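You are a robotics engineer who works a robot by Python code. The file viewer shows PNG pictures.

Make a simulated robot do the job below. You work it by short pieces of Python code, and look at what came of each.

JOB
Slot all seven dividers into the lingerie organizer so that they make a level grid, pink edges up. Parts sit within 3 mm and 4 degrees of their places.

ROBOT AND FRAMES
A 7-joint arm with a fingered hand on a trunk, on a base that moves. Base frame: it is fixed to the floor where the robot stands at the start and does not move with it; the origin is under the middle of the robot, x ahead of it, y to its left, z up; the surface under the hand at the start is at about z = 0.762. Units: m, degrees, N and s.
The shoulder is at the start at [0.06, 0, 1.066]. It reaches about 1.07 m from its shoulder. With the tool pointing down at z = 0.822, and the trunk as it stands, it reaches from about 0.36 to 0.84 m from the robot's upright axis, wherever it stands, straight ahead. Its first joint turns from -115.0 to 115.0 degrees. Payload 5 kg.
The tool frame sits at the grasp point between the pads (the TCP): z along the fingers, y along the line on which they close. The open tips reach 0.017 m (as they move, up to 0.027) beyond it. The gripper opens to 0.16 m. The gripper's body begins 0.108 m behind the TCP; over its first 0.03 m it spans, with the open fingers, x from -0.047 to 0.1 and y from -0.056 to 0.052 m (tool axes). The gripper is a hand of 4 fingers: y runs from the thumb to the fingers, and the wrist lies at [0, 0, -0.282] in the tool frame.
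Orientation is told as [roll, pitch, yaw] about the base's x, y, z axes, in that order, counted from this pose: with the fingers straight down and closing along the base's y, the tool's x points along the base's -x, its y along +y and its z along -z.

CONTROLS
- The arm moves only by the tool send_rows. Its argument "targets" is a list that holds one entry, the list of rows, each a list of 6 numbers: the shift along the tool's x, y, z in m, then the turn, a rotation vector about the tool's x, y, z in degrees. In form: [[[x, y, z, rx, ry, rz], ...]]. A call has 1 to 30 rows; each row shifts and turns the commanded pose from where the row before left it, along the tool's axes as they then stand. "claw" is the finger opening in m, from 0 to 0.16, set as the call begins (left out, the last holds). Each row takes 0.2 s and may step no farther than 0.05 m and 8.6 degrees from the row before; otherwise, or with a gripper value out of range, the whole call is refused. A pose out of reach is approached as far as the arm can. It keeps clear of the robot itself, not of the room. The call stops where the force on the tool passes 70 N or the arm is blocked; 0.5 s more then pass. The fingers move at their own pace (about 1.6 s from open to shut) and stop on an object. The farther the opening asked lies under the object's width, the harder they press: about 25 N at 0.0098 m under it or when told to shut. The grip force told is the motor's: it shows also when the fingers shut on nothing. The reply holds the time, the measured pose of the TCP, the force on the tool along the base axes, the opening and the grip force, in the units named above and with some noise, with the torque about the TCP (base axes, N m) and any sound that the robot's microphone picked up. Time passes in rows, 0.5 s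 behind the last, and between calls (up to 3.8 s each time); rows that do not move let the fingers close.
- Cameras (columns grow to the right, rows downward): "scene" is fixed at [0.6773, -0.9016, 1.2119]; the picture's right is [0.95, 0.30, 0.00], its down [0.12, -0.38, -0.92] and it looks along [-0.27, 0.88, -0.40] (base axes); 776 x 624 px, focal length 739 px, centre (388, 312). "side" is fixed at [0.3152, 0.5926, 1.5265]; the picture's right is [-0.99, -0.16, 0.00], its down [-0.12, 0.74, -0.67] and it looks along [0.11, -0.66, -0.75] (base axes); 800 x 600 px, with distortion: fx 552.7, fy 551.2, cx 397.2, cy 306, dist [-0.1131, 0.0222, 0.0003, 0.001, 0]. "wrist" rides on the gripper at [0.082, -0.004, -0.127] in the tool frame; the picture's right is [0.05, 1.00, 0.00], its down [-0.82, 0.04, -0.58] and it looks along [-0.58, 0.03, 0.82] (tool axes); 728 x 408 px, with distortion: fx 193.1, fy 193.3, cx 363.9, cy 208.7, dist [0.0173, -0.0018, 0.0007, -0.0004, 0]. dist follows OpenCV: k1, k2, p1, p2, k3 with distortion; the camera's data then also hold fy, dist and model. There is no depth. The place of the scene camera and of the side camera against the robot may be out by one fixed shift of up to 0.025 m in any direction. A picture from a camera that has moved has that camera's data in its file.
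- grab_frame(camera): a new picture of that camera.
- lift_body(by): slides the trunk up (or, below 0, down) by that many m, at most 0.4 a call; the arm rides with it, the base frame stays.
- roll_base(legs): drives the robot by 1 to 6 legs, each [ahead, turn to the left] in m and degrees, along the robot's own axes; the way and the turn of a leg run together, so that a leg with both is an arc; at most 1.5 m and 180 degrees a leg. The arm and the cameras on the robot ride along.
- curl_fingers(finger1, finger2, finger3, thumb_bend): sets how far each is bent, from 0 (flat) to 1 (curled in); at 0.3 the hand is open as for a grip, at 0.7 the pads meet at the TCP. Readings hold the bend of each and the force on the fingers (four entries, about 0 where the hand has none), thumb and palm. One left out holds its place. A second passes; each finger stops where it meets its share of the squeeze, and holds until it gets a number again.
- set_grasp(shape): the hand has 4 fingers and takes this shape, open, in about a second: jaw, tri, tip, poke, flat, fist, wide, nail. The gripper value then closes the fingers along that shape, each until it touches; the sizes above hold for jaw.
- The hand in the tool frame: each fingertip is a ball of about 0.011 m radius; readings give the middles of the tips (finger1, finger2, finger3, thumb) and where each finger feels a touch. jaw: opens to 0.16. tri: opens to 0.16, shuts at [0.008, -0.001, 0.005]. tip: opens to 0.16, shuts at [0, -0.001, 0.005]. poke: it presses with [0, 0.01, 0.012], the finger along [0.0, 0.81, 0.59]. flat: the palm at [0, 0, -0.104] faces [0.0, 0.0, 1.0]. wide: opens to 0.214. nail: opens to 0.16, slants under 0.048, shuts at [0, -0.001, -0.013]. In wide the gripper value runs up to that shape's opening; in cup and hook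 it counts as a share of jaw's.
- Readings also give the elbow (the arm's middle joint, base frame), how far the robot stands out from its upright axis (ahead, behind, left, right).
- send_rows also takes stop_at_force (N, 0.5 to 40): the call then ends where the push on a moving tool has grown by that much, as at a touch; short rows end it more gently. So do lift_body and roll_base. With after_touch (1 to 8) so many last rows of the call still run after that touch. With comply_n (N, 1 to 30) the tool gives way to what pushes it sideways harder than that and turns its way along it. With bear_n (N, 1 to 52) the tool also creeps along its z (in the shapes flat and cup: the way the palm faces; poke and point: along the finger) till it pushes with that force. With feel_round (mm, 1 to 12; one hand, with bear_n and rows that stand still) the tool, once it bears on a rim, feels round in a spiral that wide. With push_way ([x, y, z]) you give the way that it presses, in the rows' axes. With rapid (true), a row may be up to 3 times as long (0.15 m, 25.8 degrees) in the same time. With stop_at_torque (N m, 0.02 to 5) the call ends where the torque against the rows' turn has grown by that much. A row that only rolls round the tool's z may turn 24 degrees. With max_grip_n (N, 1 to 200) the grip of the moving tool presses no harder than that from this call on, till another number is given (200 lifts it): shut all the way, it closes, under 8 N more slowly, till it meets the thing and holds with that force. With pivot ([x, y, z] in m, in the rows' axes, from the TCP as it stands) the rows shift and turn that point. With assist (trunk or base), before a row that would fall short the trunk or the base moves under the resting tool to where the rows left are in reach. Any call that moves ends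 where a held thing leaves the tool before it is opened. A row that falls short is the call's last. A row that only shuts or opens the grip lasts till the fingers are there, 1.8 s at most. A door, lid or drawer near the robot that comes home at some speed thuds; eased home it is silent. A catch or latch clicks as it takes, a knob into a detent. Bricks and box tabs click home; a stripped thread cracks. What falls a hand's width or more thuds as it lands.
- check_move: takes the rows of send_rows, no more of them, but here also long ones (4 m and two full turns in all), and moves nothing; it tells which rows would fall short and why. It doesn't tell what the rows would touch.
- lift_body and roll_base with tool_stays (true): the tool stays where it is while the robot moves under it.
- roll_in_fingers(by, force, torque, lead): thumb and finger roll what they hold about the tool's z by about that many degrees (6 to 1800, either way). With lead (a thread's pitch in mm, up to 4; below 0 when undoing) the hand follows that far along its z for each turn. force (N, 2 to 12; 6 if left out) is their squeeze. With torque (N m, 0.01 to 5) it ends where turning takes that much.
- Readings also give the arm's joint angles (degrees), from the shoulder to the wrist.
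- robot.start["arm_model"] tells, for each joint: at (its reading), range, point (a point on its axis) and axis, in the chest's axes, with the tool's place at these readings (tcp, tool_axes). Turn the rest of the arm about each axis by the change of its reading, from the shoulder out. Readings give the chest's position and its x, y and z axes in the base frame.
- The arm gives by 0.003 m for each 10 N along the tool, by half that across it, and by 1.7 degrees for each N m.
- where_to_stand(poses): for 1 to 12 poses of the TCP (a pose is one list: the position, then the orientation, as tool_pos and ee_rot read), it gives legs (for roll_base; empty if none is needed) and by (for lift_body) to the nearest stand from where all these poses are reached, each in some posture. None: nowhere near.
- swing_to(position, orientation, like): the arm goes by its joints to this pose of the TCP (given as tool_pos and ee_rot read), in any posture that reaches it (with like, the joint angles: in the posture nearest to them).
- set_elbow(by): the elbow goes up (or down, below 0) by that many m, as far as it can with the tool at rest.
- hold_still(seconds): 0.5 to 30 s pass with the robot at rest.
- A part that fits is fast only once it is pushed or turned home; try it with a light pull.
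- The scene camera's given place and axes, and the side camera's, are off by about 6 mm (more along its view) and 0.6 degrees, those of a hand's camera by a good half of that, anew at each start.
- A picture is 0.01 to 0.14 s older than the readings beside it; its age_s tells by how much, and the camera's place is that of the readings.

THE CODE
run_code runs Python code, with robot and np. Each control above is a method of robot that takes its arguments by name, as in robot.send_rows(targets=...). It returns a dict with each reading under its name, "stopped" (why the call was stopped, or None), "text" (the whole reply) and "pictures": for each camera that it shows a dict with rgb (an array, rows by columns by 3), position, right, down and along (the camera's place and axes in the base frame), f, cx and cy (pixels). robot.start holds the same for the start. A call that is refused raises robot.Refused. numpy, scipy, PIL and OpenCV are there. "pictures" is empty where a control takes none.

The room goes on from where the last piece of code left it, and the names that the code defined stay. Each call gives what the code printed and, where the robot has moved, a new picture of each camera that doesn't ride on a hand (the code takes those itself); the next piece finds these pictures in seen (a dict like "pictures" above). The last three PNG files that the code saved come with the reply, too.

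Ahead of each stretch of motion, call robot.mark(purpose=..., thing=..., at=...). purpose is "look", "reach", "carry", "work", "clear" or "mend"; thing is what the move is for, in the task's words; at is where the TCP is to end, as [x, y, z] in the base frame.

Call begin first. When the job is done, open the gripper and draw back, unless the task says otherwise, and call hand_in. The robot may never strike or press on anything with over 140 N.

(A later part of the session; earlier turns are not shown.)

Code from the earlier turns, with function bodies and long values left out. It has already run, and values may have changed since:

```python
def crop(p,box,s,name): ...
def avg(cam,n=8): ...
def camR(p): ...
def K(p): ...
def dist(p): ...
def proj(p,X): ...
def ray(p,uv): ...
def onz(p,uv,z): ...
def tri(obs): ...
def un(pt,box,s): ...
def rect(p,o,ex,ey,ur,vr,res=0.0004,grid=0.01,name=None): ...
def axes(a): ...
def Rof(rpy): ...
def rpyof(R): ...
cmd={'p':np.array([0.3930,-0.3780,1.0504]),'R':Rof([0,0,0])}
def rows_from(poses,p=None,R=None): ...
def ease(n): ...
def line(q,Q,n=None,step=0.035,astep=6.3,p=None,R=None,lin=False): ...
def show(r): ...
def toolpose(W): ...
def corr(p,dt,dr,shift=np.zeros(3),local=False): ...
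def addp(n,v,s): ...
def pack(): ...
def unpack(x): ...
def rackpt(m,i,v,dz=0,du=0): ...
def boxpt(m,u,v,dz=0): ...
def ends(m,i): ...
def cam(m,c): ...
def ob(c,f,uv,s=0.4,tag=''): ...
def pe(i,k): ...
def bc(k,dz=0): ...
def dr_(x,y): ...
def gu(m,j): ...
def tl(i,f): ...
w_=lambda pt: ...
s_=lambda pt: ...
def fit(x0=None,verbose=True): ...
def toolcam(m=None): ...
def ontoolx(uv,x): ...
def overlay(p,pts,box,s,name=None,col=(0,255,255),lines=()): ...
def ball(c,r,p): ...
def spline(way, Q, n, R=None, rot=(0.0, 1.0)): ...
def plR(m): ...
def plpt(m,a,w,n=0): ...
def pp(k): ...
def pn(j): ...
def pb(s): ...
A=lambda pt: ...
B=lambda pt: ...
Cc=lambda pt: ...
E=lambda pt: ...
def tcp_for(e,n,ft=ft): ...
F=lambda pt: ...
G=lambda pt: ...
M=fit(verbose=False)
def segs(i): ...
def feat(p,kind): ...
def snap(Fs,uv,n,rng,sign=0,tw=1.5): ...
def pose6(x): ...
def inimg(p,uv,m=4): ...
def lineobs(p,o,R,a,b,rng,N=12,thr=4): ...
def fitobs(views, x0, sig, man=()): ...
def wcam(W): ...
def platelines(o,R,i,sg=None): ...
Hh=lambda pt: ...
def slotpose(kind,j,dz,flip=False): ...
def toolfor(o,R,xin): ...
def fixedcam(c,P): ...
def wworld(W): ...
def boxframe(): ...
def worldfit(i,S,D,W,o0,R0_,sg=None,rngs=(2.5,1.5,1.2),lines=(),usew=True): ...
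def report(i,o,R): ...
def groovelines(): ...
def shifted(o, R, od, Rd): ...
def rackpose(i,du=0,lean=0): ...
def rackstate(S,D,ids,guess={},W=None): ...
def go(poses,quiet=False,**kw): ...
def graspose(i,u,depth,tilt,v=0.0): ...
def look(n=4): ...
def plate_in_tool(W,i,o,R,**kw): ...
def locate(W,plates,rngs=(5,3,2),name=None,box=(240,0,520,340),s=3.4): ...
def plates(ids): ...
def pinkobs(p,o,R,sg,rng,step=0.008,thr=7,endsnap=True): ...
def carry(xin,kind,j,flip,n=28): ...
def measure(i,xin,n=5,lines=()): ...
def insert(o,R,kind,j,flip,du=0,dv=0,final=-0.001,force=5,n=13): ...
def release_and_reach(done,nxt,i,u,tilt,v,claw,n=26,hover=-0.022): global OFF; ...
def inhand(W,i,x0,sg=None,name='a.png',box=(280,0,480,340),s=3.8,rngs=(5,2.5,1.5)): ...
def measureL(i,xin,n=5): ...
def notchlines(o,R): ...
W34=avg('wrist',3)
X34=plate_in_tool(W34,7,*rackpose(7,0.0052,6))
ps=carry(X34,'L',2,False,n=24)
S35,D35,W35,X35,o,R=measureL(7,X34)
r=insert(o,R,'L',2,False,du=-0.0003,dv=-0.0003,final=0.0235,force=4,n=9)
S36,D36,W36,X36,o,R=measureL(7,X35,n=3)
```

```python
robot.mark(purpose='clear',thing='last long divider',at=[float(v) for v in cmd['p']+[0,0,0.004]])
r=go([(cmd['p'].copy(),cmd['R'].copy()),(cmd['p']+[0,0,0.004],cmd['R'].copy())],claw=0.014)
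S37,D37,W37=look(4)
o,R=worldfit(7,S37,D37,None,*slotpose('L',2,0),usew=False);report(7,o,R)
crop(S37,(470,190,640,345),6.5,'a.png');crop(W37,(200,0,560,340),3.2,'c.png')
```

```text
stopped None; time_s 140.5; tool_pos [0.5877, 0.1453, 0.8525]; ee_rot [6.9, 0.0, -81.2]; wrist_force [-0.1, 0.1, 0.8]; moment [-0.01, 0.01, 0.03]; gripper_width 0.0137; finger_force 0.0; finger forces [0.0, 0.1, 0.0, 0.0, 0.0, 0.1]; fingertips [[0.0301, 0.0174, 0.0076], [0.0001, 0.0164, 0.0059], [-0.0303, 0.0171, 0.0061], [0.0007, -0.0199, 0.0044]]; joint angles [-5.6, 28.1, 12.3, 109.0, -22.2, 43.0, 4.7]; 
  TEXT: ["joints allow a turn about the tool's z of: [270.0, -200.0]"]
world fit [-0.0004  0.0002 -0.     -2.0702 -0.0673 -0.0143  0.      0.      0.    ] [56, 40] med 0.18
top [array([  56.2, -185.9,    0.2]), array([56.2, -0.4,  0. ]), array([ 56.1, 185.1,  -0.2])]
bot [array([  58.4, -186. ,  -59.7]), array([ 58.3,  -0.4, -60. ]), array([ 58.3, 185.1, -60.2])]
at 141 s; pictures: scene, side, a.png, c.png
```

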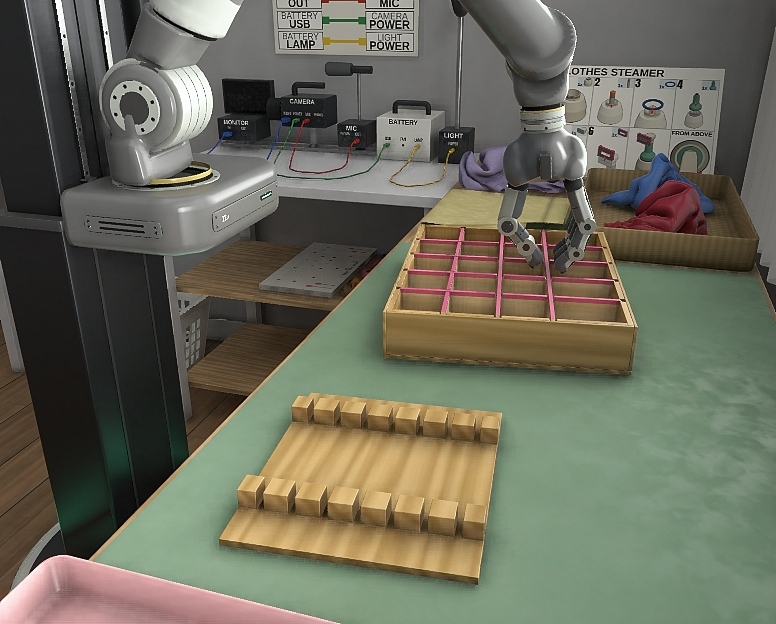

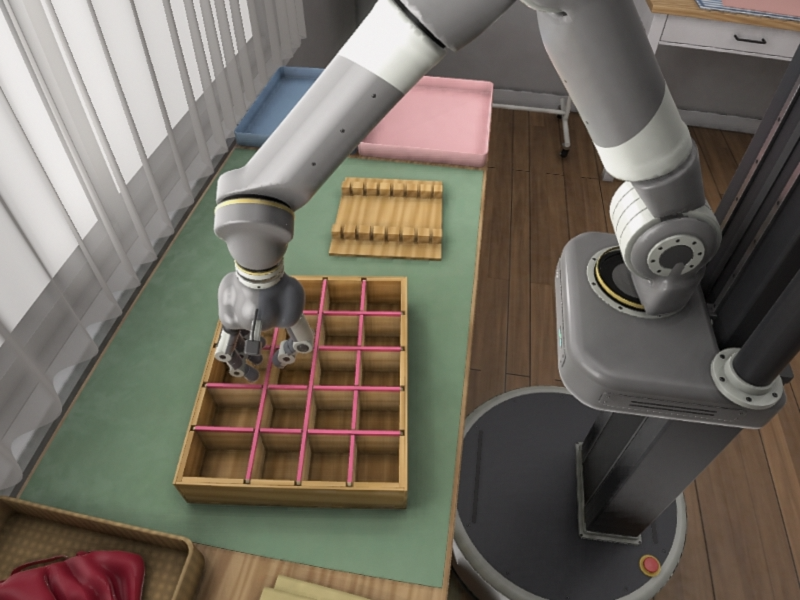

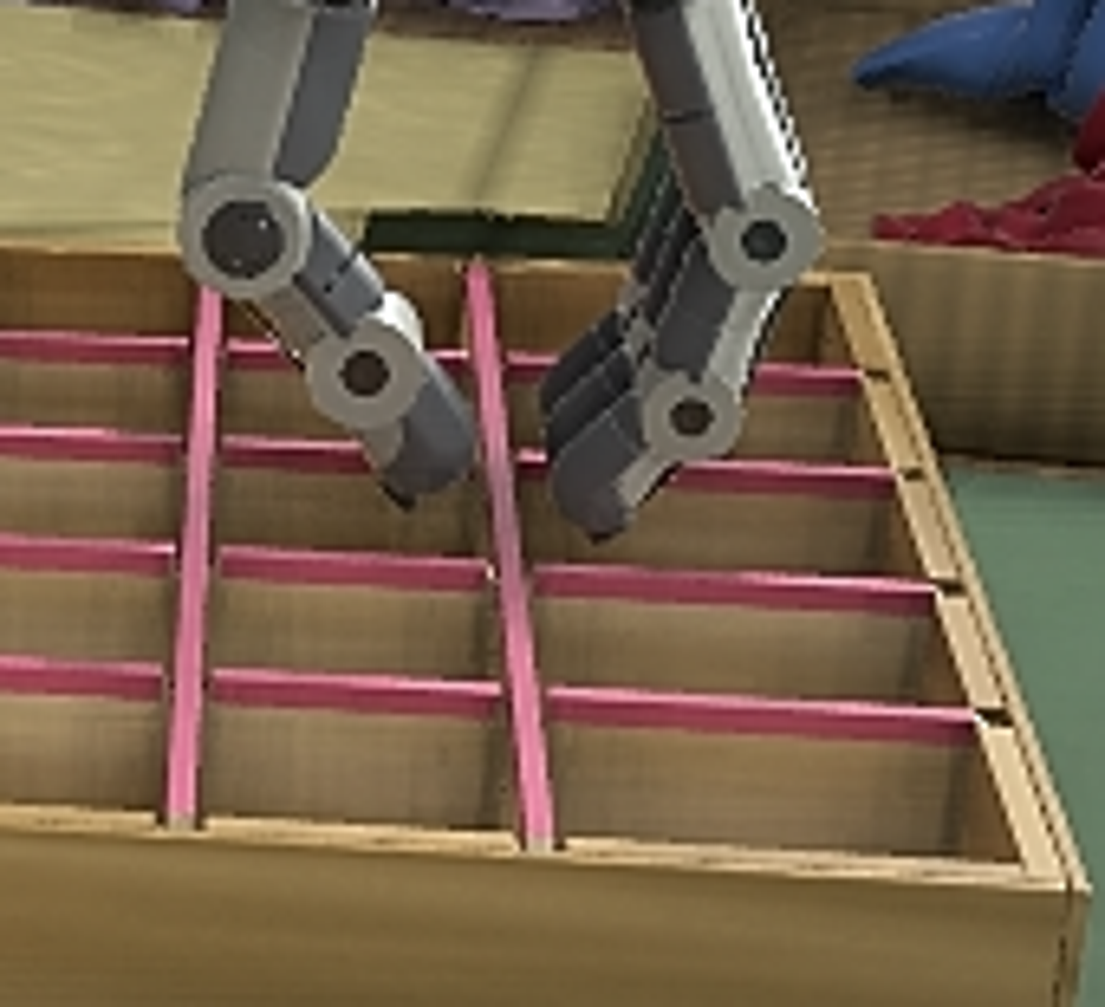

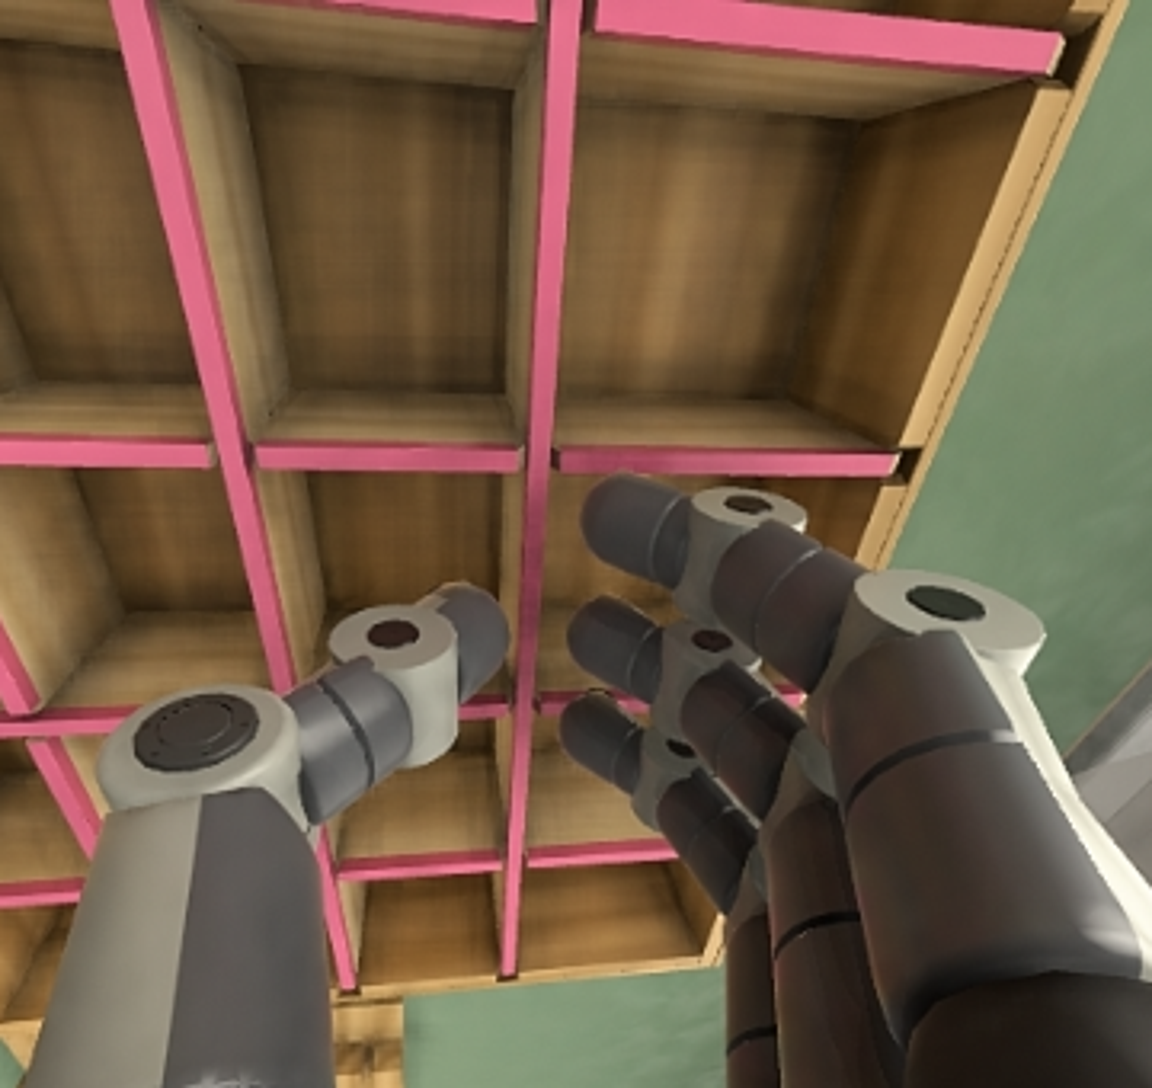

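```python
p0=cmd['p'].copy();end=np.array([0.53,0.07,1.06])
ps=[(p0+[0,0,0.018],cmd['R'].copy())]+line(end,Rof([0,0,-81]),n=8,p=p0+[0,0,0.018])
print(robot.check_move(targets=[rows_from(ps)])['text'].split('\n')[0])
robot.mark(purpose='clear',thing='organizer',at=[float(v) for v in end])
r=go(ps,claw=0.16,max_grip_n=200)
S38,D38,W38=look(6)
for i,kind,j,flip in [(5,'L',0,False),(2,'L',1,False),(7,'L',2,False),(1,'S',0,False),(3,'S',1,True),(4,'S',2,False),(6,'S',3,True)]:
    o0,R0s=slotpose(kind,j,0,flip);o,R=worldfit(i,S38,D38,W38,o0,R0s);L=ends(M,i)[-1]
    print('  divider',i,'top ends off their place (along, across, down; mm):',[np.round(1000*R0s.T@(o+R@[a,0,0]-o0-R0s@[a,0,0]),1) for a in(-L,L)])
crop(S38,(375,205,650,385),5,'a.png');overlay(fixedcam('D',D38),[],(165,260,425,520),4.4,'b.png',lines=[l for k,l in enumerate(groovelines()) if abs(l[0][2]-l[1][2])<1e-6]);crop(W38,(0,0,728,408),2,'c.png')
```

```text
every row is in reach
stopped None; time_s 142.8; tool_pos [0.5312, 0.0674, 1.058]; ee_rot [0.0, 0.0, -81.1]; wrist_force [0.8, 0.0, -1.1]; moment [-0.01, -0.01, 0.01]; gripper_width 0.1593; finger_force 0.0; finger forces [0.0, 0.0, 0.1, 0.0, 0.1, 0.1]; fingertips [[0.03, 0.0912, 0.006], [-0.0001, 0.0896, 0.0064], [-0.0301, 0.0902, 0.0055], [0.0008, -0.0931, 0.0034]]; joint angles [2.9, 8.1, 12.2, 102.9, -25.2, 81.7, -22.5]; 
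  TEXT: ["joints allow a turn about the tool's z of: [200.0, -150.0]"]
world fit [-0.0007 -0.0006 -0.0011  0.444   0.0806  0.1346 -0.0015  0.0002  0.0001] [42, 53, 67] med 0.25
  divider 5 top ends off their place (along, across, down; mm): [array([-0.7, -1. , -0.8]), array([-0.7, -0.1, -1.3])]
world fit [ 0.0002 -0.0003 -0.0009  0.357   0.0271 -0.0769 -0.0016  0.      0.    ] [53, 58, 69] med 0.3
  divider 2 top ends off their place (along, across, down; mm): [array([ 0.2, -0. , -0.8]), array([ 0.2, -0.5, -1. ])]
world fit [-0.0005  0.0003 -0.      0.0283 -0.1016 -0.0519 -0.002   0.0002 -0.0003] [56, 57, 72] med 0.19
  divider 7 top ends off their place (along, across, down; mm): [array([-0.5,  0.4, -0.4]), array([-0.5,  0.1,  0.3])]
world fit [ 0.0009 -0.0002 -0.0004 -0.0787 -0.0486 -0.1431 -0.0017 -0.     -0.0006] [41, 45, 76] med 0.25
  divider 1 top ends off their place (along, across, down; mm): [array([ 0.9,  0.2, -0.6]), array([ 0.9, -0.6, -0.3])]
world fit [-0.0005  0.0009 -0.0003 -0.1597  0.1143 -0.1344 -0.0022 -0.0001 -0.0006] [41, 44, 80] med 0.22
  divider 3 top ends off their place (along, across, down; mm): [array([-0.5,  1.2, -0. ]), array([-0.5,  0.6, -0.6])]
world fit [ 0.0012 -0.0004 -0.0003  0.1369 -0.1505 -0.1033 -0.0005  0.0004 -0.0003] [36, 45, 84] med 0.17
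  divider 4 top ends off their place (along, across, down; mm): [array([ 1.2, -0.1, -0.7]), array([ 1.2, -0.7,  0.1])]
world fit [-0.0005  0.0009 -0.0001  0.8686  0.1221  0.0658  0.      0.      0.    ] [42, 46, 0] med 0.35
  divider 6 top ends off their place (along, across, down; mm): [array([-0.5,  0.7,  0.2]), array([-0.5,  1.1, -0.4])]
at 143 s; pictures: scene, side, a.png, b.png, c.png
```

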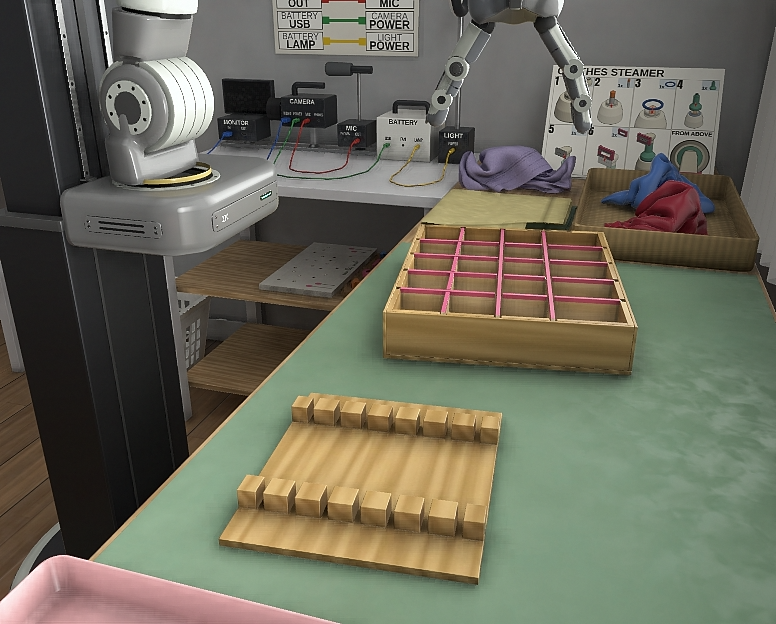

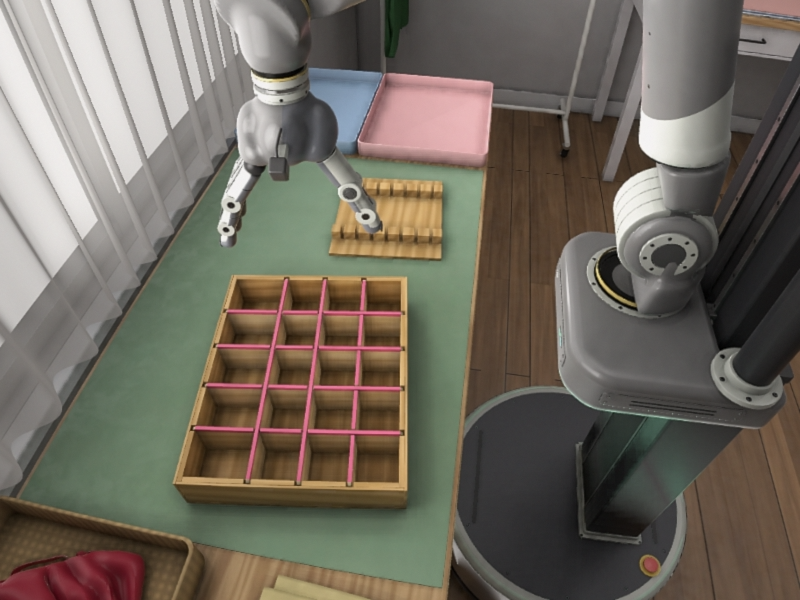

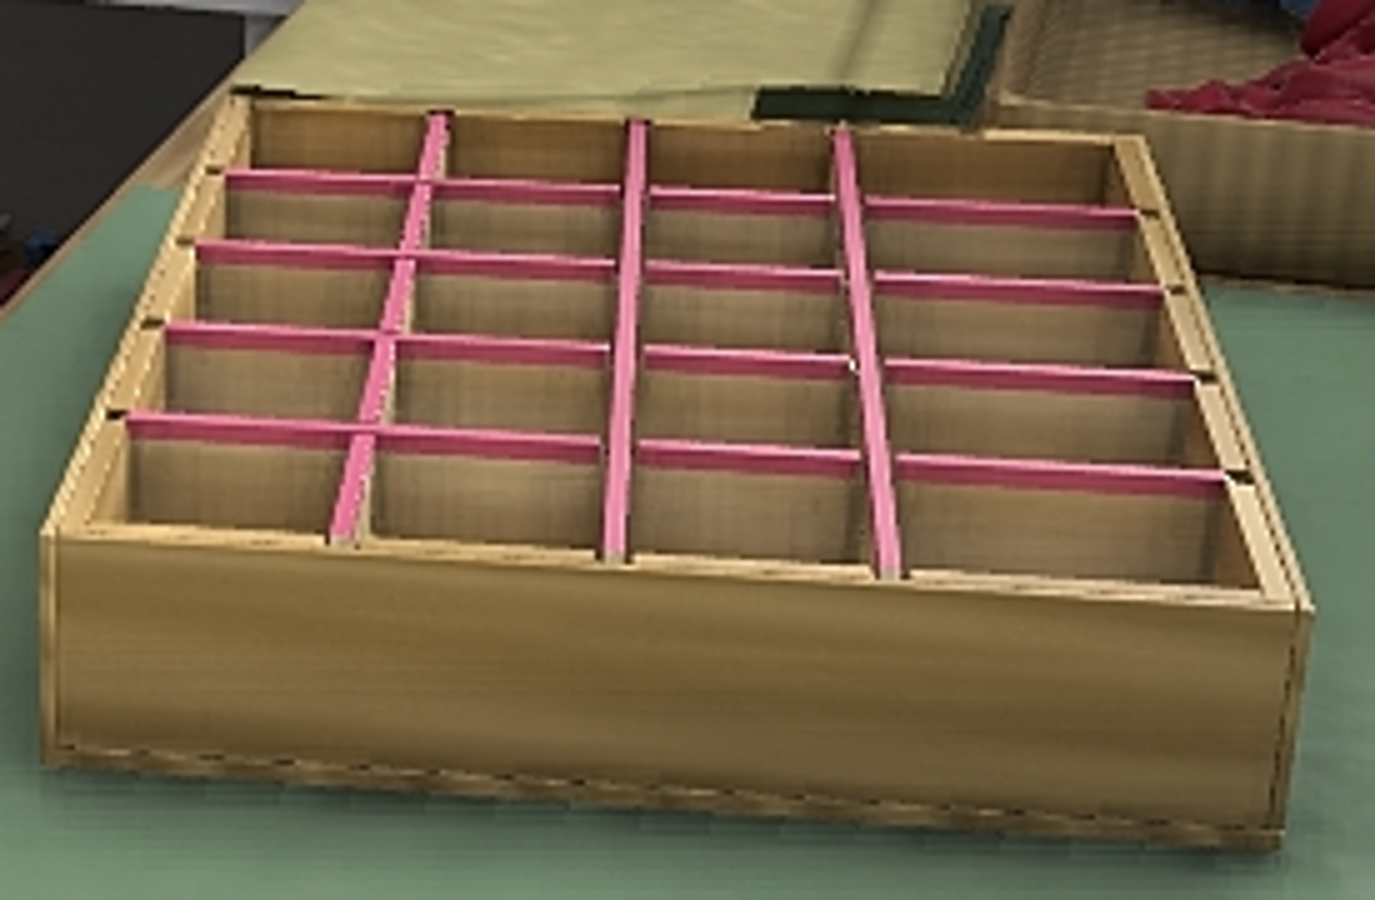

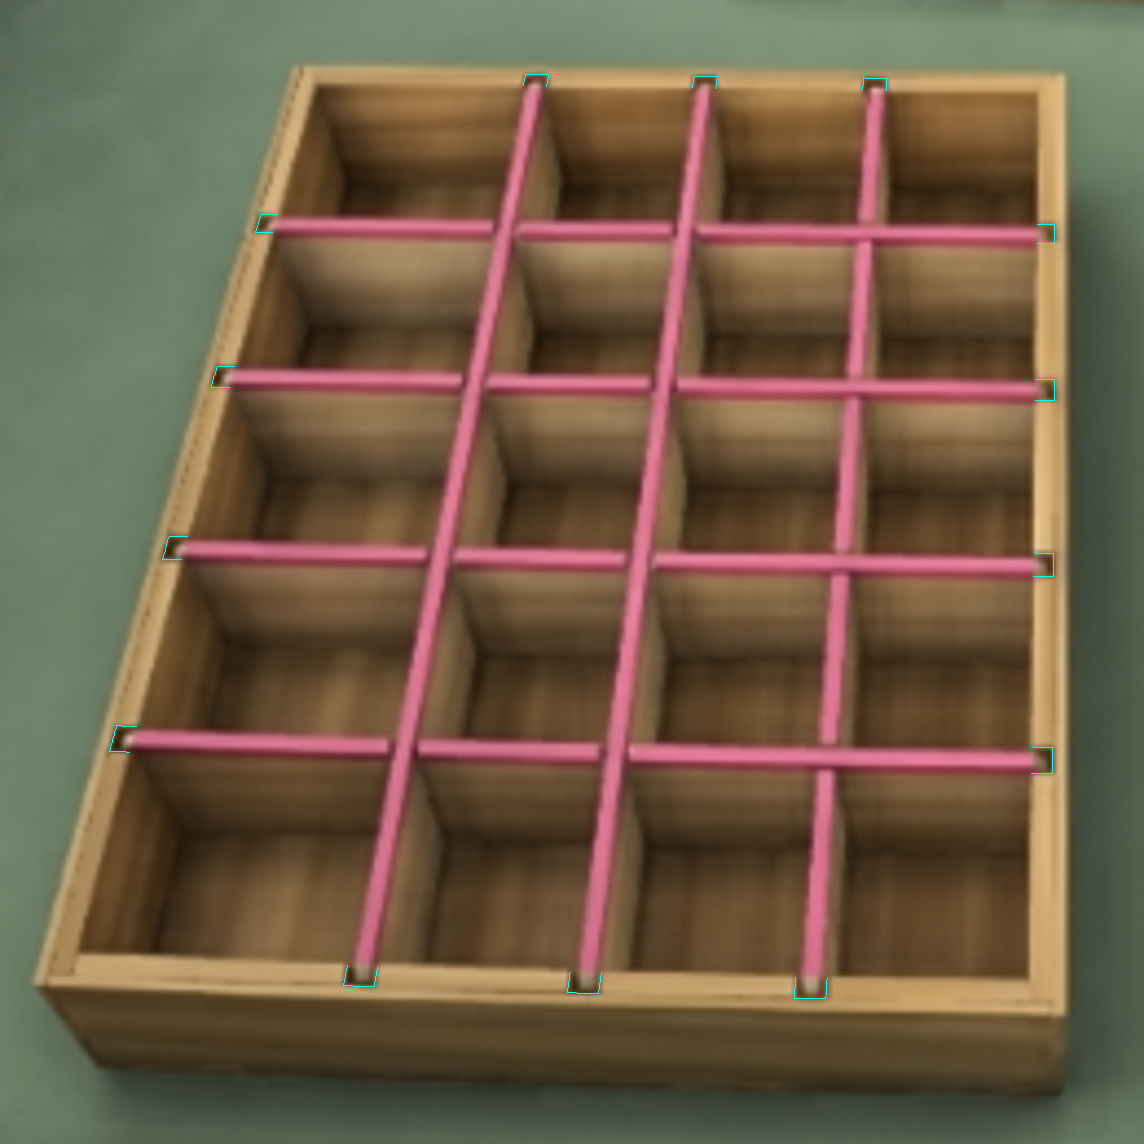

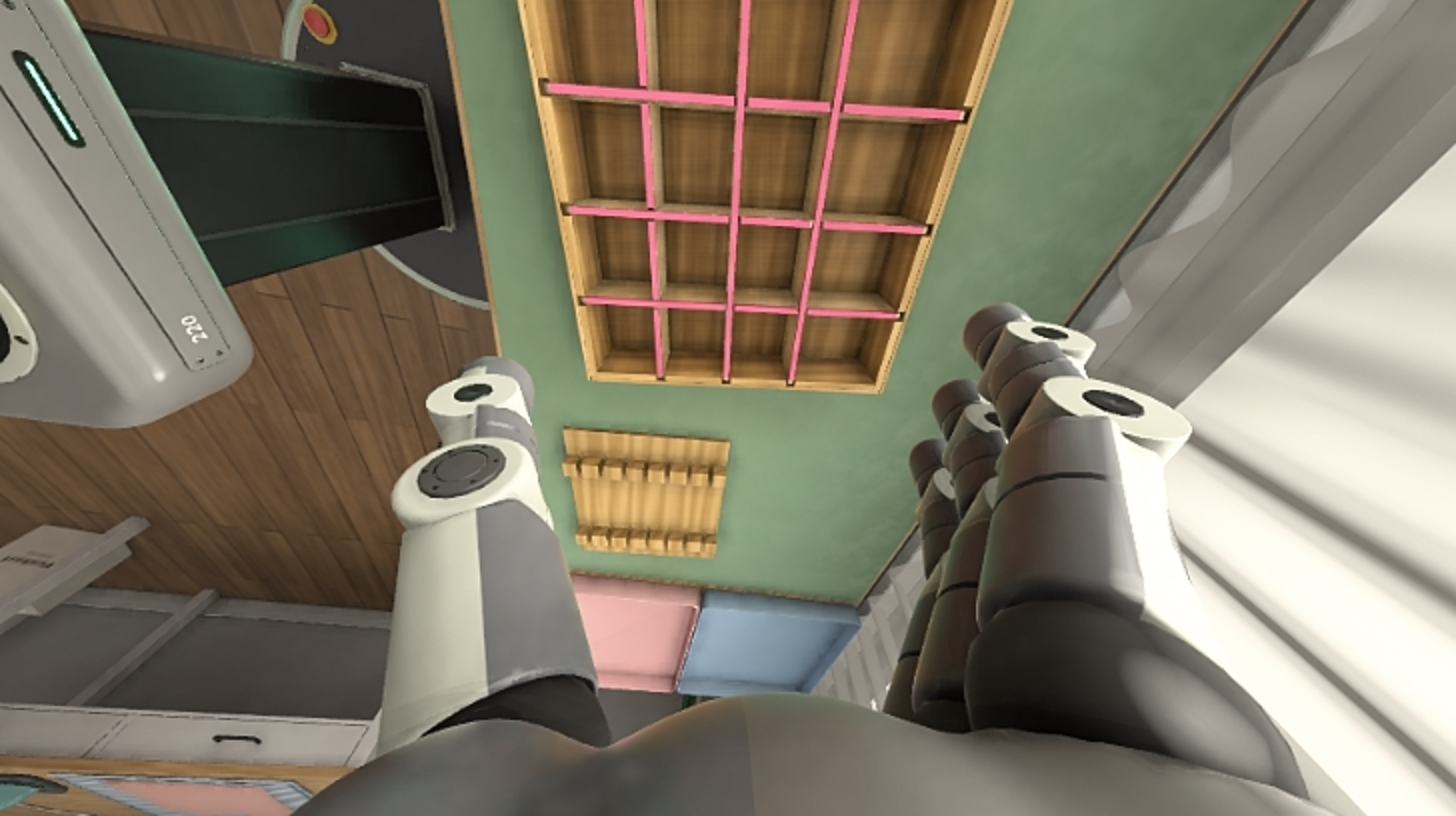

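Request:
hand_in()

```text
Handed in.
```

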